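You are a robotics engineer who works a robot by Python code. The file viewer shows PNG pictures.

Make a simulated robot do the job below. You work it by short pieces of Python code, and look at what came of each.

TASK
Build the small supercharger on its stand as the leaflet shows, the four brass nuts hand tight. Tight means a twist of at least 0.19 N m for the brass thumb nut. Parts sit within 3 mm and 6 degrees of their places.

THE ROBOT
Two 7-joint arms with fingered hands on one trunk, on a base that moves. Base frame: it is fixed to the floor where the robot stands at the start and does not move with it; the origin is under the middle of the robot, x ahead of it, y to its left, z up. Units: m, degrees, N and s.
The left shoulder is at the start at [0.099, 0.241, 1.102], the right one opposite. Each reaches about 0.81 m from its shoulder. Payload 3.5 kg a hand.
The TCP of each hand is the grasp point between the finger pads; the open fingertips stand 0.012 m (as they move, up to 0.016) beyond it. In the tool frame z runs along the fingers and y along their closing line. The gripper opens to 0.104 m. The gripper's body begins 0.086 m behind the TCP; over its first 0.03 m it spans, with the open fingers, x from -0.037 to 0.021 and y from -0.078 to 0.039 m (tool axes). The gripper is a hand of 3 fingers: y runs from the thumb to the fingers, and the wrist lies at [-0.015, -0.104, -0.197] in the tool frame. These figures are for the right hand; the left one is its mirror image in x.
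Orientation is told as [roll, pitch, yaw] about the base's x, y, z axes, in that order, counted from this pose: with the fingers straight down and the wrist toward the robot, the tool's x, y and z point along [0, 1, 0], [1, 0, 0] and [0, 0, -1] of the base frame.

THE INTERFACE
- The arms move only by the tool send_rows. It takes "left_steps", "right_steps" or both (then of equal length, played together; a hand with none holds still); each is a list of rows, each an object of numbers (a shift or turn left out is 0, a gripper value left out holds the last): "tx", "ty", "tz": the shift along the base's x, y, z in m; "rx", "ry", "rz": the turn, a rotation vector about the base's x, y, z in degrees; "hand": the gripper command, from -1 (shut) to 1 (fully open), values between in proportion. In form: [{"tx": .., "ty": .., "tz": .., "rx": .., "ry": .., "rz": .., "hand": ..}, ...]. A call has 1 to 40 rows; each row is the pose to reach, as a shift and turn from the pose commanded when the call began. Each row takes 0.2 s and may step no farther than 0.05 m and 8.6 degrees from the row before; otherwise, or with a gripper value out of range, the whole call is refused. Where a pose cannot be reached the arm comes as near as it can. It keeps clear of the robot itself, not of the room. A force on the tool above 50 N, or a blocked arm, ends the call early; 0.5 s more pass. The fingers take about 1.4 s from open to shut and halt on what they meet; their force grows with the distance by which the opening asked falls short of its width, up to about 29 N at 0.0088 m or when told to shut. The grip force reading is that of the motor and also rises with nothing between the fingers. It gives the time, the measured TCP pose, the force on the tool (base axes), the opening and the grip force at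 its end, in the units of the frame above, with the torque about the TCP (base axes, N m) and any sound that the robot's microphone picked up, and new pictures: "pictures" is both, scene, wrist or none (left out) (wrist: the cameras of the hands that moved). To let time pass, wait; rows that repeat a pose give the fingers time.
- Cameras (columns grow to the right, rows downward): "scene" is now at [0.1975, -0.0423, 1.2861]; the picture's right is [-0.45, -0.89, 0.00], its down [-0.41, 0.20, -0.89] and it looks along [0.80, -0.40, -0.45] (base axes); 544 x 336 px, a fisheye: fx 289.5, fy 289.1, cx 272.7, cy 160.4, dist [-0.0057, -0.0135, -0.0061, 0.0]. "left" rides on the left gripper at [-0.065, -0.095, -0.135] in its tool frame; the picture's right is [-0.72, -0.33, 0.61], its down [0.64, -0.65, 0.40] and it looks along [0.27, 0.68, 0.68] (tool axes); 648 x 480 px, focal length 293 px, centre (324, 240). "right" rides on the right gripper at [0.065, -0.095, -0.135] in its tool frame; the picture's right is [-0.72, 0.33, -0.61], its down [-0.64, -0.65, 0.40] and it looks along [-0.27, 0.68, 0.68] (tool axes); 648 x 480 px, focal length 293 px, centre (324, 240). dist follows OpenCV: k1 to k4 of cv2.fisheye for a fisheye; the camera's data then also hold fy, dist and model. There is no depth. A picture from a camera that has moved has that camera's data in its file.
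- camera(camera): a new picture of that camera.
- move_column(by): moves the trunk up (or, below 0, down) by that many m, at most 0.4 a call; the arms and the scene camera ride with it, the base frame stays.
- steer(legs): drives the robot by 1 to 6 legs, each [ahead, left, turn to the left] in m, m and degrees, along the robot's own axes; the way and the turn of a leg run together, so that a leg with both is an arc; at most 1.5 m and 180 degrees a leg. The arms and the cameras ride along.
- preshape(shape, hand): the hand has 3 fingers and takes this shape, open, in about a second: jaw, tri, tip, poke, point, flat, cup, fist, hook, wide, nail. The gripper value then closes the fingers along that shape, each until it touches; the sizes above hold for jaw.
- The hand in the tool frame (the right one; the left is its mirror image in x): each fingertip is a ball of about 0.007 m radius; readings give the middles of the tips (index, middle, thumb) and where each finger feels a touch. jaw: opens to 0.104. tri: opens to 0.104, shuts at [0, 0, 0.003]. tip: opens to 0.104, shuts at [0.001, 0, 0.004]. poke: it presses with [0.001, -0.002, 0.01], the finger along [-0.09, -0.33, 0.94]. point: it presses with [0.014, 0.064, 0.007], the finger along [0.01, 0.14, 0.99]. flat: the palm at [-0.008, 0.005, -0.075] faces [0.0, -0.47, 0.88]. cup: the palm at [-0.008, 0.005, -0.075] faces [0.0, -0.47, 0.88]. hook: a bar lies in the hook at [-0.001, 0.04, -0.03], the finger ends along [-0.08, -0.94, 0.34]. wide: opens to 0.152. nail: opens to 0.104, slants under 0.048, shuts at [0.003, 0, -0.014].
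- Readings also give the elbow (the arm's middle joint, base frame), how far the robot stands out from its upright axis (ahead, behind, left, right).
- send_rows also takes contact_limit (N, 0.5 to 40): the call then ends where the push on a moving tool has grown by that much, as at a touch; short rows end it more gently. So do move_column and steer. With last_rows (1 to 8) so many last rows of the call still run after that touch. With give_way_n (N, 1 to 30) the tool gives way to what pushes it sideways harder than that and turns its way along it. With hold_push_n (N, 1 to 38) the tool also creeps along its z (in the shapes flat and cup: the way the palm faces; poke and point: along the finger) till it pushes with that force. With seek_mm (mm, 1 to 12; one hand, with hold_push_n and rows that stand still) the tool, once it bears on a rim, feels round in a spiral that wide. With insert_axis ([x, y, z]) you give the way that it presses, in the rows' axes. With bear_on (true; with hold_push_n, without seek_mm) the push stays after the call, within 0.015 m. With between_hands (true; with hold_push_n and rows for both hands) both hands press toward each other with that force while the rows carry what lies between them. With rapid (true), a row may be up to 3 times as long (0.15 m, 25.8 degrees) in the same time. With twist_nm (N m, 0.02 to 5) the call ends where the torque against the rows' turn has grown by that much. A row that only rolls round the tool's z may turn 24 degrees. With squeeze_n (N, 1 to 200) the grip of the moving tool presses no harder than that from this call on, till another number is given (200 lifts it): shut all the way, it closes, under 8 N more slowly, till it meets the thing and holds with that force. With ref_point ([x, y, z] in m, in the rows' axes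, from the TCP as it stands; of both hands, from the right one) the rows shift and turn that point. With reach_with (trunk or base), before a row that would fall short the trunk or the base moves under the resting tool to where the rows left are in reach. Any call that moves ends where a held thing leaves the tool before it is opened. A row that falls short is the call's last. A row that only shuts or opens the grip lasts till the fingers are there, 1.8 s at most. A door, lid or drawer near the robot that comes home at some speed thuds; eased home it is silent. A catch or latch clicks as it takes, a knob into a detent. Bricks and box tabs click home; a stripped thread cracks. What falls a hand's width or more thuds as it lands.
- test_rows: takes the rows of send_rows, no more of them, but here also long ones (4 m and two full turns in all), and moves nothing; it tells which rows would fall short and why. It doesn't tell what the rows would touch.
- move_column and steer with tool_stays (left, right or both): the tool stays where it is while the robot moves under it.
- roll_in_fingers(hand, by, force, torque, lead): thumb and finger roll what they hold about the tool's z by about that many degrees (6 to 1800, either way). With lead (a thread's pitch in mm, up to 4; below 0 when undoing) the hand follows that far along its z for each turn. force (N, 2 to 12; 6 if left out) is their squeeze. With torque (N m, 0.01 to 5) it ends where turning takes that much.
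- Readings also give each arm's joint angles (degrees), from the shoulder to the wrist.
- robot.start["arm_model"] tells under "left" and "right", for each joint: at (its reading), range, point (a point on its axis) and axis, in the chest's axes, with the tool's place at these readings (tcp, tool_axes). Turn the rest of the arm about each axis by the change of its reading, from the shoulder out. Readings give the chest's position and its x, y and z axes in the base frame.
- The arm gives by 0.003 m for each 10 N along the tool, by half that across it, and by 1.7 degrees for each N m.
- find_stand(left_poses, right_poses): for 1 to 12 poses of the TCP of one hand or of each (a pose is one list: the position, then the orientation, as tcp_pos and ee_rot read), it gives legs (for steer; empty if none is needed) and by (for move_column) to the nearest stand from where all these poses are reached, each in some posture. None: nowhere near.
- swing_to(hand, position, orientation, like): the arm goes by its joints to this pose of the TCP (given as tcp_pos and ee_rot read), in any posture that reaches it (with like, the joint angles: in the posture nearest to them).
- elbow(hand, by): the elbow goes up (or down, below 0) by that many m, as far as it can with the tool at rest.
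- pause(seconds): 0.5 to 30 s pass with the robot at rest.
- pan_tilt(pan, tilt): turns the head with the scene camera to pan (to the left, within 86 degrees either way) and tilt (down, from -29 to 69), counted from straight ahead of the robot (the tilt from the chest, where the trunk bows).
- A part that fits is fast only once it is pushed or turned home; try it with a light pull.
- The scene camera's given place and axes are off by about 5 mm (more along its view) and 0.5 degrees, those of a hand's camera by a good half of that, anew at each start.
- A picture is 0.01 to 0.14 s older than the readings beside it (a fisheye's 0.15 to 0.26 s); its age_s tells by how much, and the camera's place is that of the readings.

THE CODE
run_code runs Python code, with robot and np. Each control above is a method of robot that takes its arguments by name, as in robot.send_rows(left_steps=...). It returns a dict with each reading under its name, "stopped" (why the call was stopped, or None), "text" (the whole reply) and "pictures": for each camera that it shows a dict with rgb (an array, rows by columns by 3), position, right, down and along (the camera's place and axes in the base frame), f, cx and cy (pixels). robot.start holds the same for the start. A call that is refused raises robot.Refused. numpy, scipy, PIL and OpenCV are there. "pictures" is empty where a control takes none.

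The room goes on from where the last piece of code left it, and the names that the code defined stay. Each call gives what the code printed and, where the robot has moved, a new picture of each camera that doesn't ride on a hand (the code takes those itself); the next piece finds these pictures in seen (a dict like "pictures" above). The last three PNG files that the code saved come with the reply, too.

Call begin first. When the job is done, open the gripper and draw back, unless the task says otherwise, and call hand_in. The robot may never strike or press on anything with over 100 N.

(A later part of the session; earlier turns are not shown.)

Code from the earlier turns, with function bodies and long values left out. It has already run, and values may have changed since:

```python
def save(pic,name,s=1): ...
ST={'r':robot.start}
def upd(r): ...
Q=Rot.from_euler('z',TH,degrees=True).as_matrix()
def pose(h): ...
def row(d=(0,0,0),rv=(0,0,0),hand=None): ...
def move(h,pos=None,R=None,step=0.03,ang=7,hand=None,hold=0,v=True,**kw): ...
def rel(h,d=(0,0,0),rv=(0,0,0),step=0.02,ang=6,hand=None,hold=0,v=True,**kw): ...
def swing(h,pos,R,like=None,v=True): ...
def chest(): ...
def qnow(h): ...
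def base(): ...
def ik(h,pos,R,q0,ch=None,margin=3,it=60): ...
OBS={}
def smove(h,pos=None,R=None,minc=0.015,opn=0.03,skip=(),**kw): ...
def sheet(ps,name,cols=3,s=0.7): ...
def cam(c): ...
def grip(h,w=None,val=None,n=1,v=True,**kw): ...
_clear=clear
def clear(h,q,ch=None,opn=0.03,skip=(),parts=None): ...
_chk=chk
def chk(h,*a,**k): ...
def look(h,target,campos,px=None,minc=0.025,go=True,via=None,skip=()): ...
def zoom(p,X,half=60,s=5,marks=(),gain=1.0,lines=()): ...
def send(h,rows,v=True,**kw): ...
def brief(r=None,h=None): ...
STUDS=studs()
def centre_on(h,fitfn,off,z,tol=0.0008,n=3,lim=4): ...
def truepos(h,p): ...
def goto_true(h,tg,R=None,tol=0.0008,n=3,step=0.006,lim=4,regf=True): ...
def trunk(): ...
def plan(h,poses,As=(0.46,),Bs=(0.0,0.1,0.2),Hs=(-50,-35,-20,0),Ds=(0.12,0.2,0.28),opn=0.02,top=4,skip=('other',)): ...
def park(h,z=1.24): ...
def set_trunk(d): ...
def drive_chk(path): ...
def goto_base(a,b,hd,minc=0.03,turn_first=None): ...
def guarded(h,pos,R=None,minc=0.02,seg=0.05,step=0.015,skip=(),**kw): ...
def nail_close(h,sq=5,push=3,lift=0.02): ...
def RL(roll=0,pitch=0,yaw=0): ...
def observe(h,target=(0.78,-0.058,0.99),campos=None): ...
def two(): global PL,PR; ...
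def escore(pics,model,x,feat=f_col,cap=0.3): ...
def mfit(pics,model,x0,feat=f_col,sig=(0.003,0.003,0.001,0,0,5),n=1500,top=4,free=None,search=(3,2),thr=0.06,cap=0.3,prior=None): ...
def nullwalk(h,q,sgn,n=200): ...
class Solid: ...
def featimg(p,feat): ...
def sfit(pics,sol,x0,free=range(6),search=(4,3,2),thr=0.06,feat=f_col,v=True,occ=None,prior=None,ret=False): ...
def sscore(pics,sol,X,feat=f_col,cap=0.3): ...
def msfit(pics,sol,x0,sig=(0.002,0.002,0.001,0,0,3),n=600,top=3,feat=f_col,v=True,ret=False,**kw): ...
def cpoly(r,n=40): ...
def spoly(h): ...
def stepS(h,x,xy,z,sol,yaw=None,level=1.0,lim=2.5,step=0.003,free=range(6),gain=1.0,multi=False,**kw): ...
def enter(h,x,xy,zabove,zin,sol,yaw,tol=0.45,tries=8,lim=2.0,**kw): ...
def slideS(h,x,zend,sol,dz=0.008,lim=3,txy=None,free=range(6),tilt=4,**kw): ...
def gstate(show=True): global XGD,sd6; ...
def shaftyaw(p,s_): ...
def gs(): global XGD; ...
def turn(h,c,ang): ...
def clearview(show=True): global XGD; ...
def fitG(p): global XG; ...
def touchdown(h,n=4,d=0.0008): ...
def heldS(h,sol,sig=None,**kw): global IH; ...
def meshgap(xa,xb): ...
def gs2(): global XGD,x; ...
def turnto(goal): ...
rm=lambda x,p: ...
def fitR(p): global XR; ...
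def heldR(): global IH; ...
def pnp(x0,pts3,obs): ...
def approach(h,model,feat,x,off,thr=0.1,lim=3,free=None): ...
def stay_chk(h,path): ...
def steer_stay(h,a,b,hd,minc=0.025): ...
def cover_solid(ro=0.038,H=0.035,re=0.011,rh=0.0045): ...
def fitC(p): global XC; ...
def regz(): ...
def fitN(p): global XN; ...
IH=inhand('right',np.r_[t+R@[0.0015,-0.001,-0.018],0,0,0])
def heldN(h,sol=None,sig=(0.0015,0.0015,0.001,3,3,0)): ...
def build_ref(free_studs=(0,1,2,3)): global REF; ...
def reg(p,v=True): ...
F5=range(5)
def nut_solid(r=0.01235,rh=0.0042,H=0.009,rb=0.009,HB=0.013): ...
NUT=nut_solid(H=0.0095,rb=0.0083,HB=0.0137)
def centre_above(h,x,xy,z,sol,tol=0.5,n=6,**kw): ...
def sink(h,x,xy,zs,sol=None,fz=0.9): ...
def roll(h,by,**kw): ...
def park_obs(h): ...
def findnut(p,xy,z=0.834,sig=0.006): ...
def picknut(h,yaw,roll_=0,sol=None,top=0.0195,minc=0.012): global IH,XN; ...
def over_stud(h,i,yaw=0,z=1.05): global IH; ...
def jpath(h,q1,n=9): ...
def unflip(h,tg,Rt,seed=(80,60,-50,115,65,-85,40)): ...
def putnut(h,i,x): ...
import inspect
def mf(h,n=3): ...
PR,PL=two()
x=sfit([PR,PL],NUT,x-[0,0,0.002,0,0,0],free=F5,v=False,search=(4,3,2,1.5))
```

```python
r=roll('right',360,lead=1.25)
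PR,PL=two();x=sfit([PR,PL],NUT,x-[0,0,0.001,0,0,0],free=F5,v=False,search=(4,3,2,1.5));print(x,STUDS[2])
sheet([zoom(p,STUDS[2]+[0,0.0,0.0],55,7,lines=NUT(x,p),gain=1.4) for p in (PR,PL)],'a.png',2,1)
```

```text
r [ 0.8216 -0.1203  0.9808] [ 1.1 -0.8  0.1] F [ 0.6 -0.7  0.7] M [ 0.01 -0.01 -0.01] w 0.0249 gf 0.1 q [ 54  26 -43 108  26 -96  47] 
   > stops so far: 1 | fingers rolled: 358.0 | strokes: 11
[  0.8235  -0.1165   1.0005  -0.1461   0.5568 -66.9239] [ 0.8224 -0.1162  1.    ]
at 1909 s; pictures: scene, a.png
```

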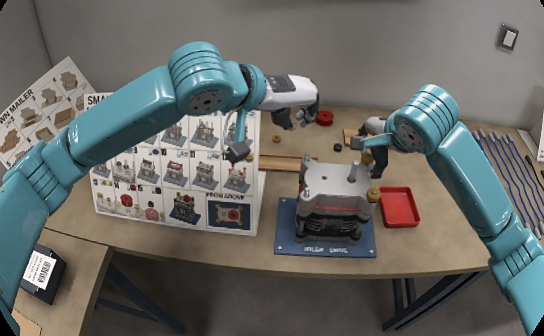

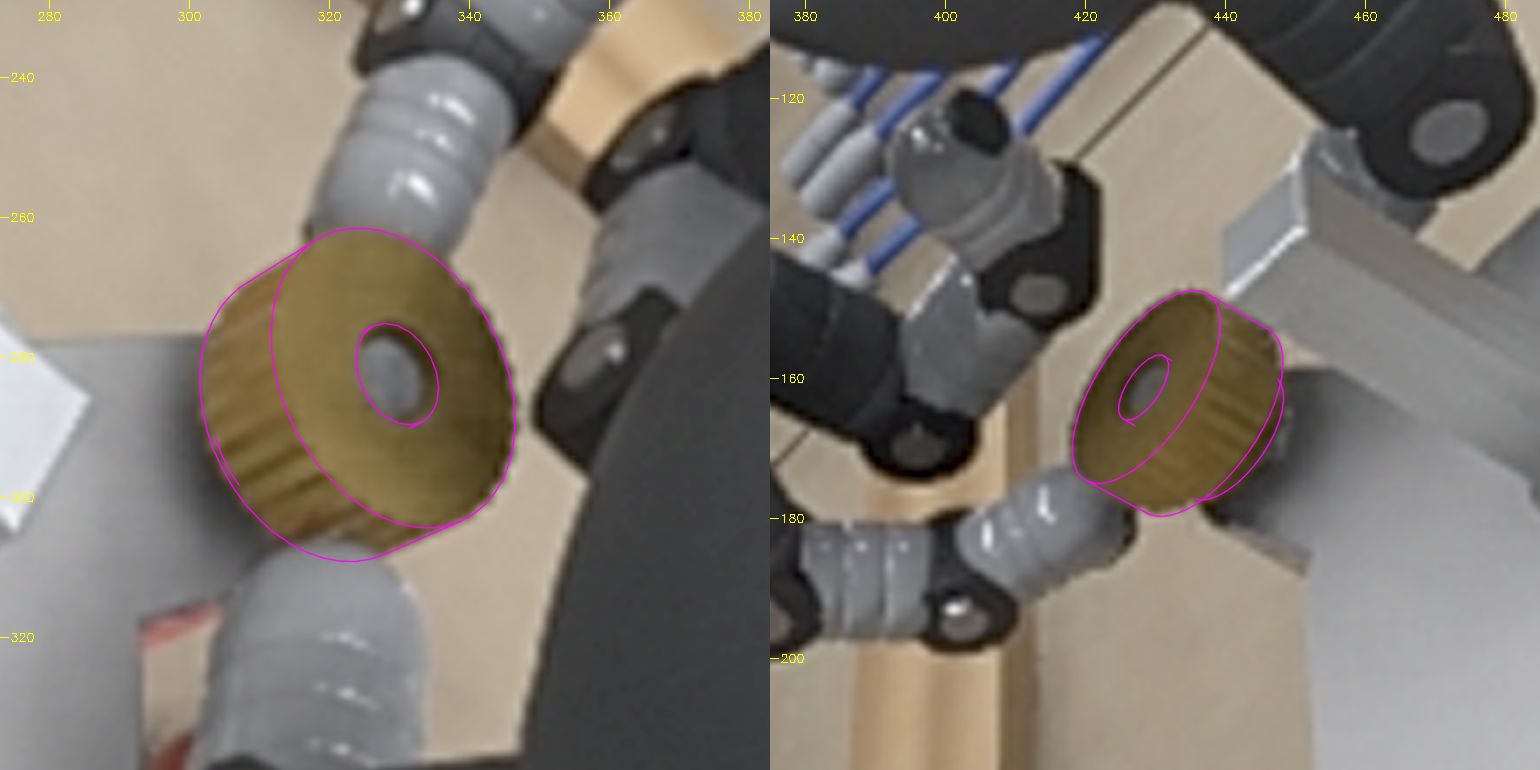

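```python
r=rel('right',(0.001,0,0.0007),v=False)
r=roll('right',720,lead=1.25)
PR,PL=two();x=sfit([PR,PL],NUT,x-[0,0,0.0025,0,0,0],free=F5,v=False,search=(4,3,2,1.5));print(x,STUDS[2])
sheet([zoom(p,STUDS[2]+[0,0.0,0.0],55,7,lines=NUT(x,p),gain=1.4) for p in (PR,PL)],'a.png',2,1)
```

```text
r [ 0.8231 -0.1219  0.9803] [ 1.1 -0.9  0.1] F [ 0.3  0.1 -0.5] M [ 0.01 -0.01 -0.01] w 0.0262 gf 0.1 q [ 53  26 -43 108  26 -95  47] 
   > right_mean force: [0.65, -0.23, -0.11] | stops so far: 1 | fingers rolled: 720.0 | strokes: 24
[  0.8233  -0.1162   0.9976   0.4045   0.6613 -66.9239] [ 0.8224 -0.1162  1.    ]
at 1959 s; pictures: scene, a.png
```

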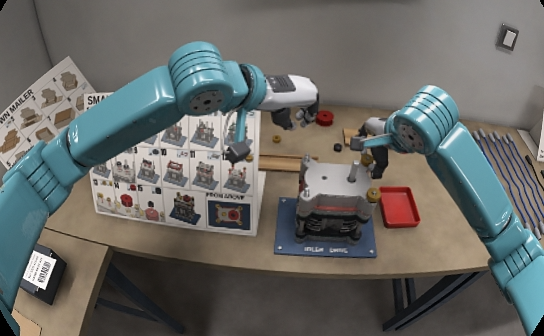

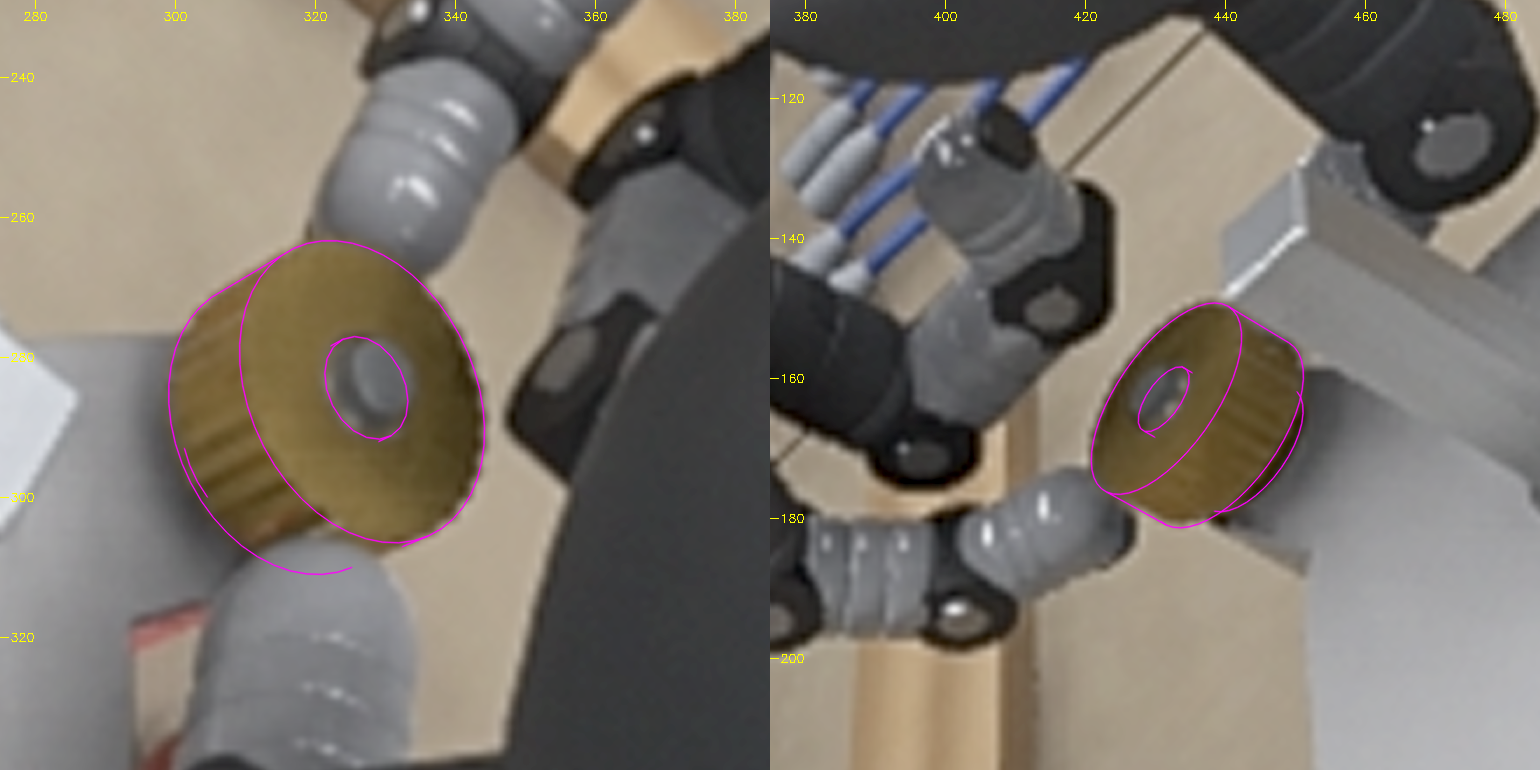

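```python
r=rel('right',(0.0,0,-0.0015),v=False)
r=roll('right',360,lead=1.25)
print(r['text'][-400:])
PR,PL=two();x=sfit([PR,PL],NUT,x-[0,0,0.0005,0,0,0],free=F5,v=False,search=(4,3,2,1.5));print(x,STUDS[2])
sheet([zoom(p,STUDS[2]+[0,0.0,0.0],55,7,lines=NUT(x,p),gain=1.4) for p in (PR,PL)],'a.png',2,1)
```

```text
r [ 0.8252 -0.1213  0.9777] [ 1.  -0.9  0. ] F [-0.  -0.2 -0.9] M [-0.02  0.    0.01] w 0.026 gf 0.1 q [ 53  26 -43 108  26 -95  46] STOP it turns too hard, or the strokes slip, at about 0.53 N m
   > right_mean force: [0.85, -0.89, -0.04] | stops so far: 1 | fingers rolled: 360.0 | strokes: 12
el left (down, up): [-0.32, 0.434]
robot x, y, heading: [0.2739, -0.0652, -17.6]
stands out: [0.607, 0.24, 0.429, 0.426]
chest position: [0.3117, -0.073, 1.2266]
chest axes: [[0.9475, -0.2995, -0.1119], [0.3015, 0.9535, 0.0001], [0.1066, -0.0338, 0.9937]]
head pan, tilt: [5.1, 45.0]
stops so far: 1
fingers rolled: 360.0
strokes: 12
stopped: it turns too hard, or the strokes slip, at about 0.53 N m
[  0.8223  -0.1167   0.9971   0.3471   0.783  -66.9239] [ 0.8224 -0.1162  1.    ]
at 1986 s; pictures: scene, a.png
```

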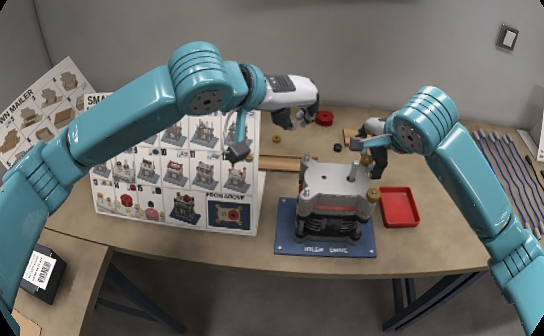

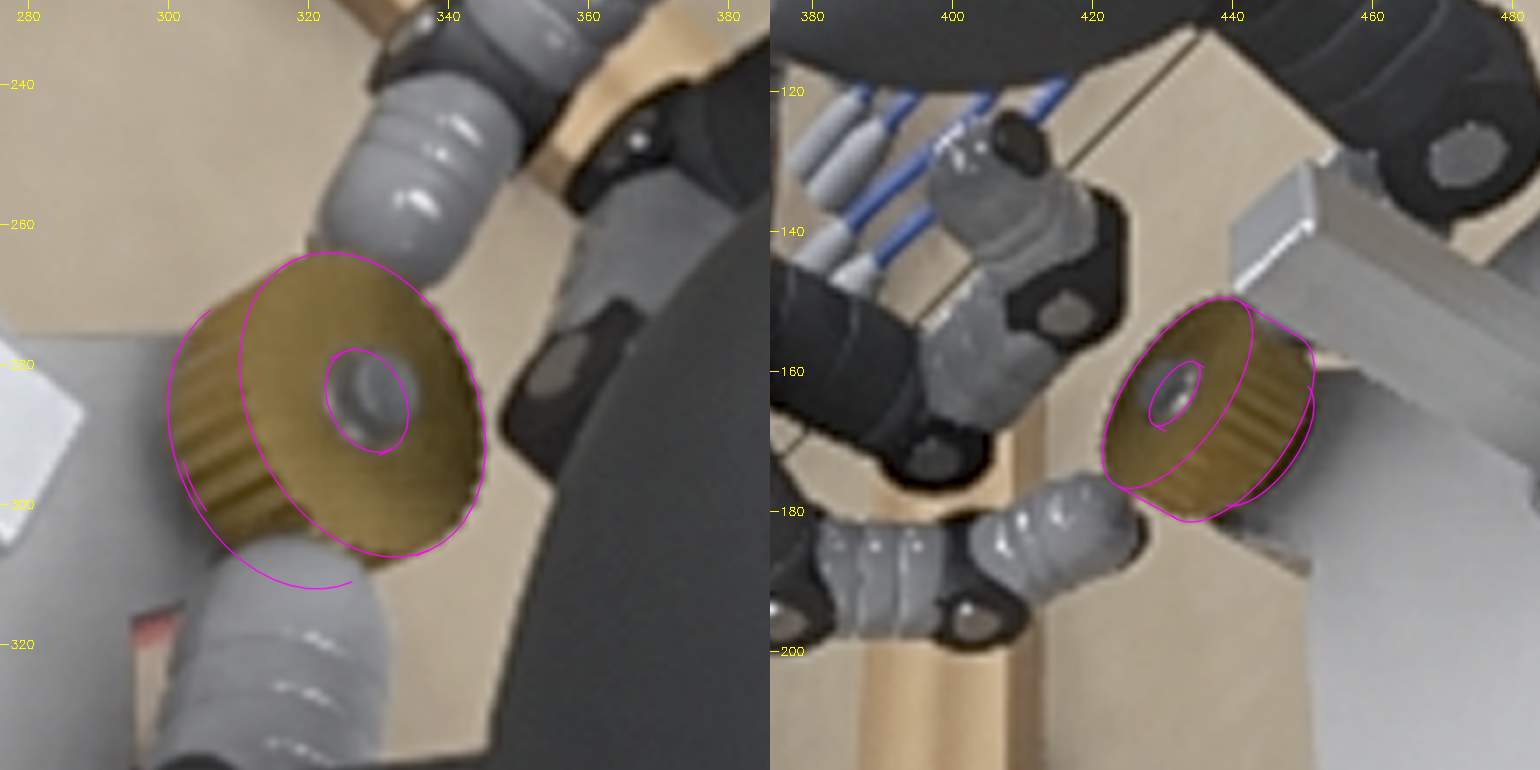

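```python
grip('right',0.036)
r=rel('right',(0,0,0.07),step=0.008,contact_limit=5)
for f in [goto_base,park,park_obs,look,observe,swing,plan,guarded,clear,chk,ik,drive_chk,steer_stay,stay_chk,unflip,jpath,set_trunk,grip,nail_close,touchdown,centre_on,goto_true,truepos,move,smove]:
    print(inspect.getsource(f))
print(OBS)
```

```text
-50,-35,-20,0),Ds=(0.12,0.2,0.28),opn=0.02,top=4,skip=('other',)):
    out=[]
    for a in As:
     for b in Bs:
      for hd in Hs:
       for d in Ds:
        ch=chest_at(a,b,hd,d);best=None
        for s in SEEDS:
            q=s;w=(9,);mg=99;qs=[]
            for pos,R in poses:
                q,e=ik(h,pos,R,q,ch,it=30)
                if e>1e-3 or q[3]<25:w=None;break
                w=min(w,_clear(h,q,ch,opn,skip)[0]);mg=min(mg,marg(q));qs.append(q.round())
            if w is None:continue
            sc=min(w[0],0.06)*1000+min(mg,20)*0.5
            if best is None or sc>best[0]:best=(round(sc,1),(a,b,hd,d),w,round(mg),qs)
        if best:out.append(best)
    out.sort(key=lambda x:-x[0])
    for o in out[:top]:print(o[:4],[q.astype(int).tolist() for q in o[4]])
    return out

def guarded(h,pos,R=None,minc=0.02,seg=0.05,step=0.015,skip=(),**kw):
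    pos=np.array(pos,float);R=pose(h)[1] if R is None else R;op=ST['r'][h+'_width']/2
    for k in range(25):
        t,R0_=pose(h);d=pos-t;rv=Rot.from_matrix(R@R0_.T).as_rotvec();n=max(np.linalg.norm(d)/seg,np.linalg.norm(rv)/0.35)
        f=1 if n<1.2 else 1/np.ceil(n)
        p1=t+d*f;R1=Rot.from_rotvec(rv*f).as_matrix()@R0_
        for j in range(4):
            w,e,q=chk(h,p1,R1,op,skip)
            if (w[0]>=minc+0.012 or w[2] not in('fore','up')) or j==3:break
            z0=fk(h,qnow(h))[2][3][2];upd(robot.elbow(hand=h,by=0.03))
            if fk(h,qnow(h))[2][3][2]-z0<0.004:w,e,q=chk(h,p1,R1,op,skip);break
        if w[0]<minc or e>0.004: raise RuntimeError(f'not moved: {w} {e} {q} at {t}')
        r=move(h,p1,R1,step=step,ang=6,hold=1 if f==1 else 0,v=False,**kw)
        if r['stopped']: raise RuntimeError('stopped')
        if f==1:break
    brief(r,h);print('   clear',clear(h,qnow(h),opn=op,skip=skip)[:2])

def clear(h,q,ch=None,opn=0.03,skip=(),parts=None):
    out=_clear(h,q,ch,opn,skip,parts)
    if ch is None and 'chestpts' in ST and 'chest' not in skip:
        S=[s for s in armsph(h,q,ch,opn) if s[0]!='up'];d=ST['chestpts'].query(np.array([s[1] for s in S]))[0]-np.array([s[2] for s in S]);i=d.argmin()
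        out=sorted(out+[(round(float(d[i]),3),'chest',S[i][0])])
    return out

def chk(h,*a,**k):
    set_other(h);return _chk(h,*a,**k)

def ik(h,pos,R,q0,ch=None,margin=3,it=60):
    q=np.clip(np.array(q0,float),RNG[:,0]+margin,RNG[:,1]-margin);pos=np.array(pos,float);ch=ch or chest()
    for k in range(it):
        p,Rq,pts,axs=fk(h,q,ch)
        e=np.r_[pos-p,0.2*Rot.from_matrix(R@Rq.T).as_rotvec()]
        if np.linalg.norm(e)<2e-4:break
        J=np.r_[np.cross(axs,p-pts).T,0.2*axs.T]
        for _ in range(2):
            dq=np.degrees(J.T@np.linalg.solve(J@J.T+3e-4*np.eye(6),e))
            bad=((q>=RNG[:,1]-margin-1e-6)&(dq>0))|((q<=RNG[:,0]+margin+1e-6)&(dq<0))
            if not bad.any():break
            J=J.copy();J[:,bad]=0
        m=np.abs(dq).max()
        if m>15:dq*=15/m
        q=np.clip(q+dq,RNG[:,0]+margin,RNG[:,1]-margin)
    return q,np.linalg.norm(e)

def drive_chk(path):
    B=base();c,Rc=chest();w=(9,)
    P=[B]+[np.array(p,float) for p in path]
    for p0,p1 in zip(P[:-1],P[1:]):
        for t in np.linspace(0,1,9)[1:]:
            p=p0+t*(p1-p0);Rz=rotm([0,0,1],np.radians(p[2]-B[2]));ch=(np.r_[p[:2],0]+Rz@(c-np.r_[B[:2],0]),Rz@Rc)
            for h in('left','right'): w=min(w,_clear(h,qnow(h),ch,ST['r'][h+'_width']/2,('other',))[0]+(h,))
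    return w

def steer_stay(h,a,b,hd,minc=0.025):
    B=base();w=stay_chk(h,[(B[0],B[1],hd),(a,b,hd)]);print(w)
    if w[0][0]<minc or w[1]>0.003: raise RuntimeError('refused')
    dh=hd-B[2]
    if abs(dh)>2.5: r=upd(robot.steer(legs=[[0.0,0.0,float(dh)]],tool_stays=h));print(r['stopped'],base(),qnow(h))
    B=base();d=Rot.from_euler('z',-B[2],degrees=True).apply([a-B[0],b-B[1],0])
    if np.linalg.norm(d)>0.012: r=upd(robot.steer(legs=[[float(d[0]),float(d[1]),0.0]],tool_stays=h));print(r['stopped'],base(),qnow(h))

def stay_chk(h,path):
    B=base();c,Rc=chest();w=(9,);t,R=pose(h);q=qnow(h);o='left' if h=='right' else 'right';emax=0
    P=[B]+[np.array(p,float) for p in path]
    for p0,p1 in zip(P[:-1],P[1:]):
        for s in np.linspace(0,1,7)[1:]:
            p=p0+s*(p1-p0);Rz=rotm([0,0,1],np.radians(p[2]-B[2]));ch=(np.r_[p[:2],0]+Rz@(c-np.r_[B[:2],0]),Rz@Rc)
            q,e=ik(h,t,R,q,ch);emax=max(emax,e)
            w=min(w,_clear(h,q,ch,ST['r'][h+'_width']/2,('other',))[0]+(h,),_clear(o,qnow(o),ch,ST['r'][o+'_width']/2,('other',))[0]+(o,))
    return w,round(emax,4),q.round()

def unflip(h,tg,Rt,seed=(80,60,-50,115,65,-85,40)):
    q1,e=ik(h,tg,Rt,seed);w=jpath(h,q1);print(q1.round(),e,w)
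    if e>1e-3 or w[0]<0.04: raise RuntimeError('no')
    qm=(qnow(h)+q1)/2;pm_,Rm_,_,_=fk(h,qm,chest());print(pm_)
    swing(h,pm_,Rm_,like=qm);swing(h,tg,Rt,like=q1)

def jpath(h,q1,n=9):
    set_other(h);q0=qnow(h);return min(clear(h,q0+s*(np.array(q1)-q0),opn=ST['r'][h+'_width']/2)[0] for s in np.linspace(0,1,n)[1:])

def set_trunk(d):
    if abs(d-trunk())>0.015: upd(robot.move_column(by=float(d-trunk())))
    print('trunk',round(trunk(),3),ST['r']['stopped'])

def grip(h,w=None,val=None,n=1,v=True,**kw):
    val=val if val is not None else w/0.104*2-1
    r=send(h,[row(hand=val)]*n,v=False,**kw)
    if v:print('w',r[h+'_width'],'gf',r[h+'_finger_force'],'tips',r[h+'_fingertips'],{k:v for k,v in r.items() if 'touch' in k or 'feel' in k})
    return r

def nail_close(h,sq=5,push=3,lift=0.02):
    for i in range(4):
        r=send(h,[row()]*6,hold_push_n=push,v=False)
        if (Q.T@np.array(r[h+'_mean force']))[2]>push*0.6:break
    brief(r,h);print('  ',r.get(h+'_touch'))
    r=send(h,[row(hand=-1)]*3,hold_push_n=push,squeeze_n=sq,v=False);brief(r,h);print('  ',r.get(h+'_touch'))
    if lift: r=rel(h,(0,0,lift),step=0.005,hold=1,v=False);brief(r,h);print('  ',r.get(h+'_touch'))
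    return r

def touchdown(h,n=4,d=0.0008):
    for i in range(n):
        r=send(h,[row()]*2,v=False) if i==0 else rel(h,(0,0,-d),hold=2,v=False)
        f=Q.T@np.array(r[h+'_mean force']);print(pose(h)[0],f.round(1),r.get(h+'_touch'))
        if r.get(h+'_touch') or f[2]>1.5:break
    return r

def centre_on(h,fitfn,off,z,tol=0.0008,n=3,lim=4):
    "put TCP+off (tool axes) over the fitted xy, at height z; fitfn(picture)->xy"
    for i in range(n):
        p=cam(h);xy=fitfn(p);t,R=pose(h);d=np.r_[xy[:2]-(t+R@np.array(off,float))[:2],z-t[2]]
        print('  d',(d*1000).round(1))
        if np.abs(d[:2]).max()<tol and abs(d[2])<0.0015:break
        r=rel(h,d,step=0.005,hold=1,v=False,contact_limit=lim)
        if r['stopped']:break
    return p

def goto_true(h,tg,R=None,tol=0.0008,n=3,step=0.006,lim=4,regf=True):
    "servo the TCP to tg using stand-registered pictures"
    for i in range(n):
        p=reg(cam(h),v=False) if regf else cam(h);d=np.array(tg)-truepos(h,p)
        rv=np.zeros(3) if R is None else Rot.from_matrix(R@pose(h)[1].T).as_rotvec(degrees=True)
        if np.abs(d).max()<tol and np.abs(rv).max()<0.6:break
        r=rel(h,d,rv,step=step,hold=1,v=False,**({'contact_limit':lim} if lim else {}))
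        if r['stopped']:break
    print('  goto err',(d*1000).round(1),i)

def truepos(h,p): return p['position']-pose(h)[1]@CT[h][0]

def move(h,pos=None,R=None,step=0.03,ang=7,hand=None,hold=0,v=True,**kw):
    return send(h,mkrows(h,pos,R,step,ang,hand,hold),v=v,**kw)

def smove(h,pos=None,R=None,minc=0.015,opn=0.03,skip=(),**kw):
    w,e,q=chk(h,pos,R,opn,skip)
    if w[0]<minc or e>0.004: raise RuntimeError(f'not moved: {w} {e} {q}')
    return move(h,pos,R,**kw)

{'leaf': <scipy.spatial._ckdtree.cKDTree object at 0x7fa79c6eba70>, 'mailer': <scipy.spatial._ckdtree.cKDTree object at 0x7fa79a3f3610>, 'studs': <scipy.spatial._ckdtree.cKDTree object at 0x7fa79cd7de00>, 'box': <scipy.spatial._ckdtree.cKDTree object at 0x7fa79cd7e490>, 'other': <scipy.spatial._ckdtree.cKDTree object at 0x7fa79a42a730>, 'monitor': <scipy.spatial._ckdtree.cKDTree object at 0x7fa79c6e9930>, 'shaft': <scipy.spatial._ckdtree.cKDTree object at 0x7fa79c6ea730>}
at 1990 s; pictures: scene
```

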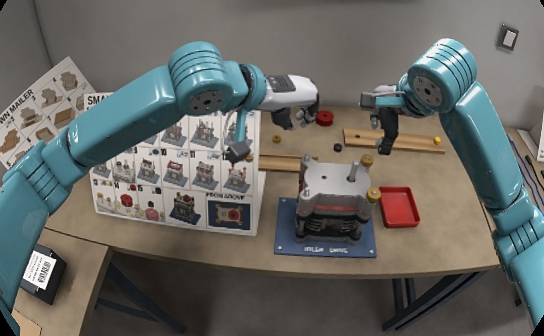

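```python
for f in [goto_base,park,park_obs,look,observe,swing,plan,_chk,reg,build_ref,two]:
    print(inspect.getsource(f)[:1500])
brief()
```

```text
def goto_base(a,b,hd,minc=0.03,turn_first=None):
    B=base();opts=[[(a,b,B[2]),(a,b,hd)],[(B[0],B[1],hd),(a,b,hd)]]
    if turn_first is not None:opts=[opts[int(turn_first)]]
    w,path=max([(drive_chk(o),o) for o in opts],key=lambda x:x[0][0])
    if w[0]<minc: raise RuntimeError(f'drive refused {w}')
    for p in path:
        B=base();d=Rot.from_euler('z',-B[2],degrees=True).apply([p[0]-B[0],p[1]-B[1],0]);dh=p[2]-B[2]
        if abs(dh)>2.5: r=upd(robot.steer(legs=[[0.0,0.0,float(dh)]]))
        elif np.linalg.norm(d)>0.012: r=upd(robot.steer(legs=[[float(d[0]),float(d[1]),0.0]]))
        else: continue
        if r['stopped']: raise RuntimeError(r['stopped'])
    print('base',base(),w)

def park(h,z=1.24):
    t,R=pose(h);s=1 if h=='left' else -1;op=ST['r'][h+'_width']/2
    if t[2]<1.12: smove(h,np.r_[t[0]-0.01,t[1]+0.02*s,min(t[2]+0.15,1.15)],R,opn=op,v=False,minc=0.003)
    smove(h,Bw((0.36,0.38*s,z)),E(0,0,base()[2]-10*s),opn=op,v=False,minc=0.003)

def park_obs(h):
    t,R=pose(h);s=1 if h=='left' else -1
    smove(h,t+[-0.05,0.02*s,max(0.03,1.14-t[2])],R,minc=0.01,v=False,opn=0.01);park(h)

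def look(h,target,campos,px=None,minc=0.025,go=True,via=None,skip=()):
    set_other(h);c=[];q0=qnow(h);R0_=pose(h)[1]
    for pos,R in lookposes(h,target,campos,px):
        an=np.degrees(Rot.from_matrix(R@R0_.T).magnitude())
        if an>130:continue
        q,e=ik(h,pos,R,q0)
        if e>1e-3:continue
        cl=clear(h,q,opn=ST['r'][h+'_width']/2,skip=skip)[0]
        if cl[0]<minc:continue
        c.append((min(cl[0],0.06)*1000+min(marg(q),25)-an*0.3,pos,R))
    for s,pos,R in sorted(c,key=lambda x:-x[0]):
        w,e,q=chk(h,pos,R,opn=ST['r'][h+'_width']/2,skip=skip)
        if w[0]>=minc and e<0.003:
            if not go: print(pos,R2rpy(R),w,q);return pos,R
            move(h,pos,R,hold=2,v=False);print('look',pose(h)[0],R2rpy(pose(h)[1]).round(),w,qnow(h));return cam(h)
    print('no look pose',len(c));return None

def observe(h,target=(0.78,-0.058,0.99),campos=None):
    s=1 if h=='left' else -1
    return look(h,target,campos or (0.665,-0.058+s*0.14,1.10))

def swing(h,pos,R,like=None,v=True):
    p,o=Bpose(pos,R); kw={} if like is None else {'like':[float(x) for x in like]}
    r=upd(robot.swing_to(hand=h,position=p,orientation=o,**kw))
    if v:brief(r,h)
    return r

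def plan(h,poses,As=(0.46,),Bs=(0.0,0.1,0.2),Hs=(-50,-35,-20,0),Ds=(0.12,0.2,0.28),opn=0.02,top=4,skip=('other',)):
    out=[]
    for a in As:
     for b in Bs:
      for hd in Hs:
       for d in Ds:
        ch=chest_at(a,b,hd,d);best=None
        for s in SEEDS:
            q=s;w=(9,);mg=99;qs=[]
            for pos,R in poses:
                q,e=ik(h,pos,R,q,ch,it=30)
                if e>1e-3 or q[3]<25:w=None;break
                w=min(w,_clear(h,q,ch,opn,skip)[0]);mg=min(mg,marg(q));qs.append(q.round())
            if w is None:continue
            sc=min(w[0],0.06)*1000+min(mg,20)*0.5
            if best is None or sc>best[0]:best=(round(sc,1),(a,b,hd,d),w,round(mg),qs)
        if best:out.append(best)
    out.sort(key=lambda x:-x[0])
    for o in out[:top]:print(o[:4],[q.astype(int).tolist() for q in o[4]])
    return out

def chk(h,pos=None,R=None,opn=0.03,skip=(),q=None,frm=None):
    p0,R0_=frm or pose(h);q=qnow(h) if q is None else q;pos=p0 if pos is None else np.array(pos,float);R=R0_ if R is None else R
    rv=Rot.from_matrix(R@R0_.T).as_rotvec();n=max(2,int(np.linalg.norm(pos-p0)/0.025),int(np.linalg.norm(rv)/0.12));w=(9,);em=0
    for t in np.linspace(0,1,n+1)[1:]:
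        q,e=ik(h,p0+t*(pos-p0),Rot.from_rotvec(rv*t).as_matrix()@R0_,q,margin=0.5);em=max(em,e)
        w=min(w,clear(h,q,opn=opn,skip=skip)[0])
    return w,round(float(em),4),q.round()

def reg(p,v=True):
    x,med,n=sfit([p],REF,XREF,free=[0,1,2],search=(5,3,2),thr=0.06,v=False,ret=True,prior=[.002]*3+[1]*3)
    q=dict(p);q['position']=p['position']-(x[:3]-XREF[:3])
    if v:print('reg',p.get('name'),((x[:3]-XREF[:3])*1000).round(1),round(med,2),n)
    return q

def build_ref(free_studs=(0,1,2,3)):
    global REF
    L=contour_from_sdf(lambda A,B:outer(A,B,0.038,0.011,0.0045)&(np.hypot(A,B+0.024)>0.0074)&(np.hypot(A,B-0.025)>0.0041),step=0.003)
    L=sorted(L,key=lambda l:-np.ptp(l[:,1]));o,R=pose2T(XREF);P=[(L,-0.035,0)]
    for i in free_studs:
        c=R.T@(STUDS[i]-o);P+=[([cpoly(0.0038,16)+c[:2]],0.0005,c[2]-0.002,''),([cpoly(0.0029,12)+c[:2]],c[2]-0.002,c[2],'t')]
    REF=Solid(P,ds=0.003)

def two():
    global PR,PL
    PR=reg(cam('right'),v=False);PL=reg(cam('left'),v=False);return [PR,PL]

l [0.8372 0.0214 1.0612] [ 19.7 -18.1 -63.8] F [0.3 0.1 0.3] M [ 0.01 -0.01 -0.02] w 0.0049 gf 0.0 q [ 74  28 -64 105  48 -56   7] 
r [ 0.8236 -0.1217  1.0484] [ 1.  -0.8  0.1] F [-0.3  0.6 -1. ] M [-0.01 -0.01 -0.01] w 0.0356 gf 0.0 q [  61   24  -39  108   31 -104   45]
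at 1990 s; pictures: none, as the robot has not moved
```

```python
import time
t0=time.time()
N3=np.array([1.057,0.068,0.834])
for h in('left','right'):
  for yaw in ((-20,0,20,40) if h=='left' else (20,45)):
    R=RL(0,0,yaw);print(h,yaw)
    o=plan(h,[(np.r_[N3[:2],0.812],R),(np.r_[N3[:2],0.9],R)],As=(0.40,0.455),Bs=(-0.19,-0.1) if h=='left' else (0.0,0.1),Hs=(-15,0,15) if h=='left' else (20,35,45),Ds=(0.1,0.2),top=2)
print(time.time()-t0)
```

```text
left -20
(-29.0, (0.455, -0.1, 0, 0.2), (-0.039, 'leaf', 'fore'), 43) [[57, 20, -78, 48, 53, -30, 18], [63, 30, -76, 69, 50, -44, 27]]
(-30.0, (0.4, -0.19, -15, 0.1), (-0.04, 'leaf', 'fore'), 57) [[45, 57, -48, 78, 58, -44, 12], [51, 62, -45, 87, 62, -55, 14]]
left 0
(-30.0, (0.4, -0.19, -15, 0.1), (-0.04, 'leaf', 'fore'), 51) [[58, 59, -70, 84, 42, -47, 54], [66, 65, -67, 93, 49, -58, 50]]
(-30.0, (0.4, -0.19, -15, 0.2), (-0.04, 'leaf', 'fore'), 53) [[51, 44, -73, 55, 41, -32, 49], [56, 54, -71, 74, 43, -44, 50]]
left 20
(np.float64(-28.4), (0.455, -0.1, -15, 0.1), (-0.036, 'leaf', 'fore'), 15) [[100, 43, -132, 98, 41, -60, 118], [113, 48, -131, 107, 51, -66, 110]]
(np.float64(-28.4), (0.455, -0.1, -15, 0.2), (-0.038, 'leaf', 'fore'), 19) [[78, 33, -128, 73, 37, -49, 118], [91, 40, -128, 89, 42, -57, 114]]
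left 40
(np.float64(-4.1), (0.4, -0.19, -15, 0.2), (-0.012, 'leaf', 'fore'), 16) [[76, 30, -130, 50, 59, -44, 111], [91, 39, -131, 70, 58, -54, 112]]
(np.float64(-5.8), (0.455, -0.19, 0, 0.2), (-0.013, 'leaf', 'fore'), 14) [[76, 13, -133, 46, 60, -46, 109], [91, 20, -133, 67, 60, -54, 112]]
right 20
(12.0, (0.4, 0.0, 20, 0.1), (0.002, 'leaf', 'cam'), 48) [[67, 25, -75, 69, 35, -56, 54], [75, 28, -73, 79, 41, -67, 52]]
(12.0, (0.4, 0.0, 35, 0.1), (0.002, 'leaf', 'cam'), 46) [[60, 50, -72, 89, 32, -59, 66], [68, 54, -69, 98, 41, -69, 62]]
right 45
(31.0, (0.4, 0.0, 20, 0.1), (0.021, 'leaf', 'cam'), 50) [[68, 27, -74, 64, 57, -44, 14], [75, 31, -72, 74, 59, -55, 18]]
(31.0, (0.4, 0.0, 35, 0.1), (0.021, 'leaf', 'cam'), 50) [[60, 53, -71, 85, 51, -42, 30], [68, 58, -68, 94, 57, -53, 29]]
9.611690998077393
at 1990 s; pictures: none, as the robot has not moved
```

```python
for yaw in (55,70):
    R=RL(0,0,yaw);print(yaw)
    o=plan('right',[(np.r_[N3[:2],0.812],R),(np.r_[N3[:2],0.9],R)],As=(0.40,0.44),Bs=(0.0,0.06),Hs=(20,35),Ds=(0.12,),top=3)
ch=chest()
for i in (0,1):
  for yaw in (-60,-30,0,20,40,60,90):
    R=RL(0,0,yaw);q,e=ik('right',np.r_[STUDS[i][:2],0.977],R,qnow('right'))
    print(i,yaw,q.round(),round(e,4),_clear('right',q,ch,0.015,('other','studs'))[:2])
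```

```text
55
(50.0, (0.4, 0.0, 20, 0.12), (0.04, 'leaf', 'cam'), 41) [[79, 24, -103, 52, 95, -28, -9], [91, 30, -106, 66, 92, -34, 2]]
(50.0, (0.4, 0.0, 35, 0.12), (0.04, 'leaf', 'cam'), 57) [[59, 51, -72, 76, 65, -37, 8], [66, 56, -69, 87, 67, -48, 11]]
(50.0, (0.4, 0.06, 20, 0.12), (0.04, 'leaf', 'cam'), 41) [[80, 34, -104, 61, 97, -26, -12], [91, 39, -106, 73, 94, -33, -2]]
70
(64.0, (0.4, 0.0, 20, 0.12), (0.054, 'table', 'palm'), 37) [[75, 20, -92, 39, 113, -39, -47], [87, 28, -97, 56, 108, -42, -32]]
(64.0, (0.4, 0.0, 35, 0.12), (0.054, 'table', 'palm'), 64) [[59, 49, -69, 69, 87, -39, -26], [67, 55, -69, 80, 85, -48, -17]]
(64.0, (0.4, 0.06, 20, 0.12), (0.054, 'table', 'palm'), 47) [[75, 31, -94, 49, 114, -38, -48], [87, 37, -98, 63, 110, -41, -35]]
0 -60 [  98.   -0. -101.   89.   72. -111.  147.] 0.0002 [(0.05, 'shaft', 'fing'), (0.093, 'leaf', 'thumb')]
0 -30 [  86.    9.  -89.  105.   48. -111.  118.] 0.0001 [(0.057, 'shaft', 'fing'), (0.097, 'leaf', 'fing')]
0 0 [  54.   10.  -57.  114.   16. -111.   61.] 0.0 [(0.063, 'shaft', 'palm'), (0.087, 'leaf', 'fing')]
0 20 [ 53.  15. -53. 116.  26. -99.  44.] 0.0 [(0.067, 'shaft', 'palm'), (0.082, 'leaf', 'fing')]
0 40 [ 53.  19. -50. 114.  39. -89.  25.] 0.0 [(0.068, 'shaft', 'palm'), (0.08, 'leaf', 'fing')]
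0 60 [ 55.  22. -48. 109.  55. -83.   3.] 0.0001 [(0.057, 'shaft', 'wrist'), (0.08, 'leaf', 'fing')]
0 90 [ 60.  20. -49.  95.  76. -85. -32.] 0.0 [(0.045, 'shaft', 'thumb'), (0.085, 'leaf', 'fing')]
1 -60 [  89.   -4.  -89.   66.   52. -111.  124.] 0.0002 [(0.04, 'leaf', 'cam'), (0.062, 'shaft', 'palm')]
1 -30 [  67.    1.  -62.   85.   16. -112.   84.] 0.0002 [(0.061, 'leaf', 'thumb'), (0.068, 'shaft', 'palm')]
1 0 [ 60.   8. -53.  95.  18. -99.  54.] 0.0 [(0.06, 'shaft', 'wrist'), (0.065, 'leaf', 'palm')]
1 20 [ 59.  12. -51.  96.  29. -89.  36.] 0.0 [(0.051, 'shaft', 'wrist'), (0.058, 'leaf', 'fing')]
1 40 [ 61.  15. -49.  93.  43. -81.  14.] 0.0 [(0.043, 'shaft', 'thumb'), (0.05, 'leaf', 'fing')]
1 60 [ 63.  16. -48.  86.  59. -78. -10.] 0.0001 [(0.037, 'shaft', 'thumb'), (0.046, 'leaf', 'fing')]
1 90 [ 69.  11. -48.  67.  78. -84. -48.] 0.0 [(0.046, 'leaf', 'fing'), (0.046, 'shaft', 'thumb')]
at 1990 s; pictures: none, as the robot has not moved
```

```python
build_ref((0,1))
park_obs('left');brief(h='left')
smove('right',(0.80,-0.17,1.14),RL(0,0,20),v=False,opn=0.018)
print(drive_chk([(0.281,0.019,33),(0.40,0.0,33)]),drive_chk([(0.40,0.0,0),(0.40,0.0,33)]))
print(base(),trunk())
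```

```text
l [0.6476 0.3977 1.2403] [  0.    0.2 -10.3] F [ 0.1  0.4 -0.1] M [ 0.01  0.03 -0.01] w 0.0049 gf 0.1 q [  89   83  -33  120   97 -101   28] 
(0.037, 'leaf', 'thumb', 'right') (0.024, 'monitor', 'palm', 'right')
[ 0.2809  0.0193 -0.3   ] 0.12
at 1996 s; pictures: scene
```

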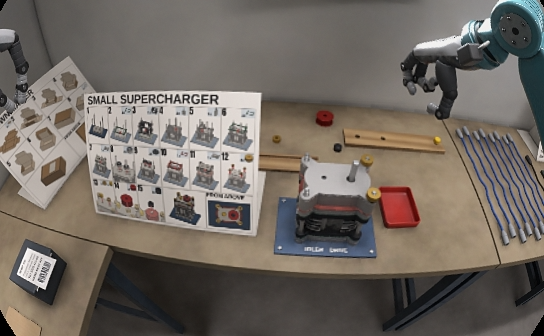

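```python
smove('right',(0.86,-0.14,1.10),RL(0,0,35),v=False,opn=0.018)
print(stay_chk('right',[(0.281,0.019,33),(0.40,0.0,33)]))
print(stay_chk('right',[(0.281,0.019,20),(0.40,0.0,20)]))
brief(h='right')
```

```text
((0.086, 'studs', 'thumb', 'right'), np.float64(0.0184), array([ 48., 125., -38., 141.,  99., -45.,  30.]))
((0.086, 'studs', 'thumb', 'right'), np.float64(0.0001), array([ 46.,  75., -17., 139.,  76., -86.,  39.]))
r [ 0.8591 -0.1351  1.0963] [-0.1  0.6 35. ] F [0.5 0.3 1. ] M [-0.03 -0.04  0.01] w 0.0356 gf 0.0 q [ 75  30 -42  90  62 -89   8]
at 1997 s; pictures: scene
```

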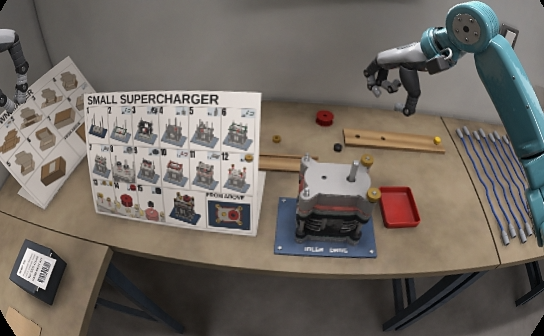

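```python
steer_stay('right',0.281,0.019,20)
guarded('right',(0.97,-0.05,1.04),RL(0,0,52),minc=0.03)
print(stay_chk('right',[(0.40,0.0,20)]),stay_chk('right',[(0.281,0.019,32),(0.40,0.0,32)]))
```

```text
((0.086, 'studs', 'thumb', 'right'), np.float64(0.0002), array([ 56.,  64., -24., 112.,  71., -87.,  18.]))
None [ 0.2829  0.0241 20.3   ] [ 56.5  64.9 -25.1 111.9  71.8 -86.5  17.8]
r [ 0.9687 -0.0482  1.04  ] [ 0.2  0.4 52.1] F [ 0.3 -0.1  0.4] M [-0.02 -0.01  0.  ] w 0.0356 gf 0.0 q [ 70  40 -36  73  67 -80 -15] 
   clear [(0.081, 'monitor', 'fore'), (0.126, 'leaf', 'fing')]
((0.082, 'monitor', 'fore', 'right'), np.float64(0.0), array([ 58.,  48., -34., 108.,  65., -84.,   9.])) ((0.082, 'monitor', 'fore', 'right'), np.float64(0.0), array([ 40.,  73., -22., 119.,  74., -73.,  16.]))
at 2004 s; pictures: scene
```

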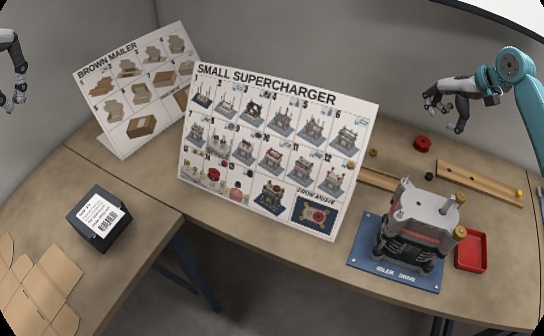

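```python
steer_stay('right',0.40,0.0,32)
guarded('right',(1.04,0.03,0.95),RL(0,0,65),minc=0.03)
guarded('right',(1.057,0.066,0.88),RL(0,0,65),minc=0.025)
p=cam('right');XN=findnut(p,N3)
save(zoom(p,XN[:3],80,5,lines=NUT(XN,p)),'a.png')
```

```text
((0.082, 'monitor', 'fore', 'right'), np.float64(0.0), array([ 40.,  73., -22., 119.,  74., -73.,  16.]))
None [ 0.2775  0.022  31.7   ] [ 54.3  60.9 -25.4  87.2  73.7 -77.3  -8.8]
None [ 0.4032  0.0019 32.    ] [ 37.1  74.5 -19.6 120.4  74.3 -71.4  16.5]
r [1.04   0.0314 0.9509] [ 0.   0.1 64.8] F [-0.6 -0.7 -0.6] M [-0.01 -0.03 -0.04] w 0.0356 gf 0.1 q [ 48  50 -33  92  68 -69 -10] 
   clear [(0.083, 'monitor', 'fore'), (0.092, 'leaf', 'cam')]
r [1.0562 0.0653 0.8801] [-0.3 -0.3 65.3] F [ 0.2 -0.2  0.2] M [ 0.03 -0.   -0.01] w 0.0356 gf 0.1 q [ 48  41 -36  79  63 -61 -17] 
   clear [(0.06, 'studs', 'fore'), (0.068, 'leaf', 'cam')]
msfit [1.0554 0.0706 0.834  0.     0.     0.    ] score 0.291 0.21 [101]
at 2015 s; pictures: scene, a.png
```

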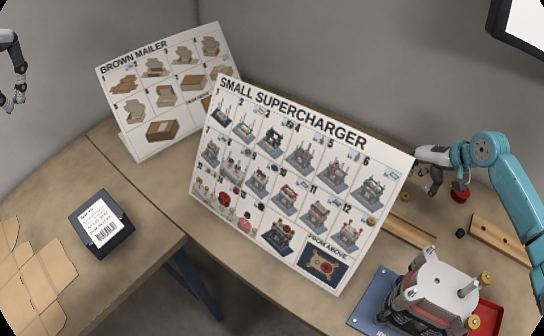

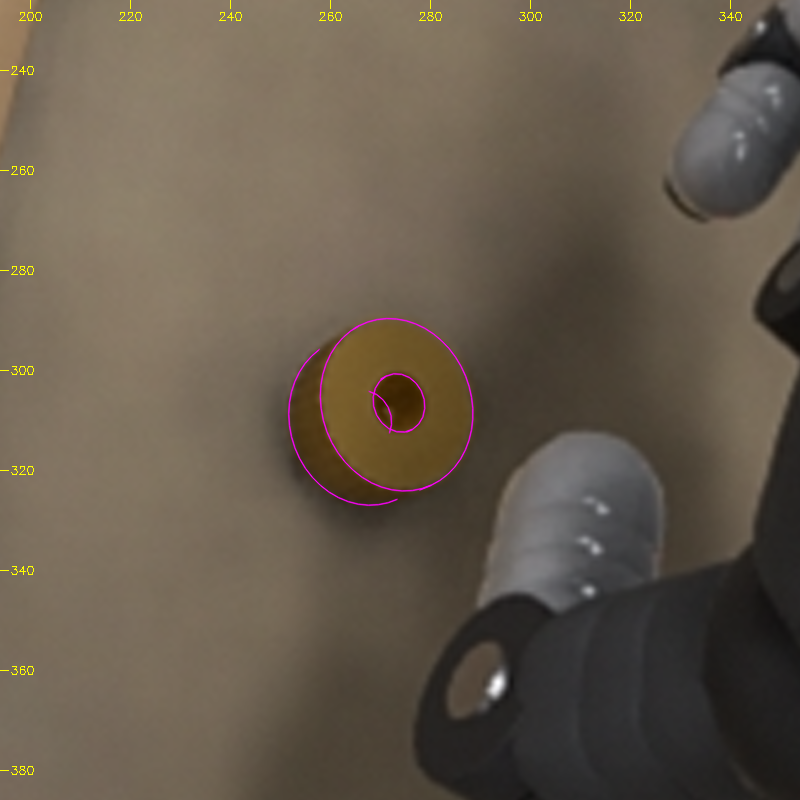

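```python
R=RL(0,0,65)
print(chk('right',np.r_[XN[:2],0.811],R,0.018))
upd(robot.elbow(hand='right',by=0.04));print(qnow('right'))
print(chk('right',np.r_[XN[:2],0.811],R,0.018))
q=chk('right',np.r_[XN[:2],0.811],R,0.018)[2];print(clear('right',q,opn=0.018))
```

```text
((0.03, 'studs', 'fore'), 0.0001, array([ 45.,  36., -38.,  69.,  62., -53., -23.]))
[ 57.2  47.9 -55.1  79.   71.8 -51.9 -12.4]
((0.053, 'table', 'palm'), 0.0001, array([ 53.,  42., -57.,  69.,  72., -45., -18.]))
[(0.049, 'table', 'palm'), (0.052, 'studs', 'fore'), (0.054, 'leaf', 'cam'), (0.093, 'shaft', 'up'), (0.171, 'wall', 'palm'), (0.212, 'monitor', 'fore'), (0.266, 'chest', 'fore'), (0.371, 'other', 'up'), (0.524, 'mailer', 'fing'), (0.572, 'box', 'cam'), (0.905, 'lwall', 'fing')]
at 2016 s; pictures: scene
```

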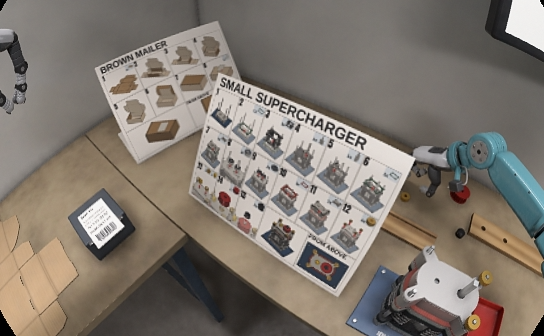

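```python
x=picknut('right',65);print(x,IH)
```

```text
r [1.057  0.0719 0.8498] [ 0.1  0.1 64.8] F [0.1 0.4 0. ] M [0.01 0.01 0.01] w 0.0356 gf 0.0 q [ 56  45 -56  74  71 -49 -14] 
   clear [(0.06, 'leaf', 'cam'), (0.071, 'studs', 'fore')]
  d [  1.2  -0.2 -19.8]
  d [-1.6  1.6 -1.7]
  d [  1.1   0.1 -12.5]
  d [-1.  -1.4 -0.4]
r [1.0578 0.0707 0.8138] [ 0.  -0.3 64.8] F [-0.7 -0.7  4.2] M [ 0.12 -0.04 -0.02] w 0.0362 gf 0.0 q [ 53  42 -56  69  72 -45 -19] 
   [[0.0046, 0.0215, -0.0073], None, None]
r [1.0574 0.0717 0.8115] [ 0.1 -0.3 64.8] F [-0.4 -0.4  4.3] M [0.05 0.01 0.03] w 0.0206 gf 5.9 q [ 53  42 -56  68  72 -45 -19] 
   [[0.0029, 0.0141, -0.0122], None, [0.0038, -0.0129, -0.0145]]
r [1.0591 0.0713 0.8327] [ 0.  -0.2 64.8] F [ 0.3  0.3 -0.1] M [-0.01 -0.    0.02] w 0.0197 gf 6.1 q [ 54  43 -55  71  71 -48 -17] 
   [[0.0002, 0.0127, -0.0143], None, [0.0043, -0.0137, -0.0154]]
held [ 0.0022 -0.0024 -0.021 ] [-2.3  1.3  0. ] 0.25 [89] 0.0197 6.1 [[0.0002, 0.0127, -0.0143], None, [0.0043, -0.0137, -0.0154]]
[ 1.0566  0.0722  0.8542 -2.3076  1.262   0.    ] (array([ 0.0022, -0.0024, -0.021 ]), array([[-0.9046,  0.4262, -0.0028],
       [ 0.4256,  0.9036,  0.0493],
       [ 0.0235,  0.0434, -0.9988]]))
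at 2027 s; pictures: scene, b.png
```

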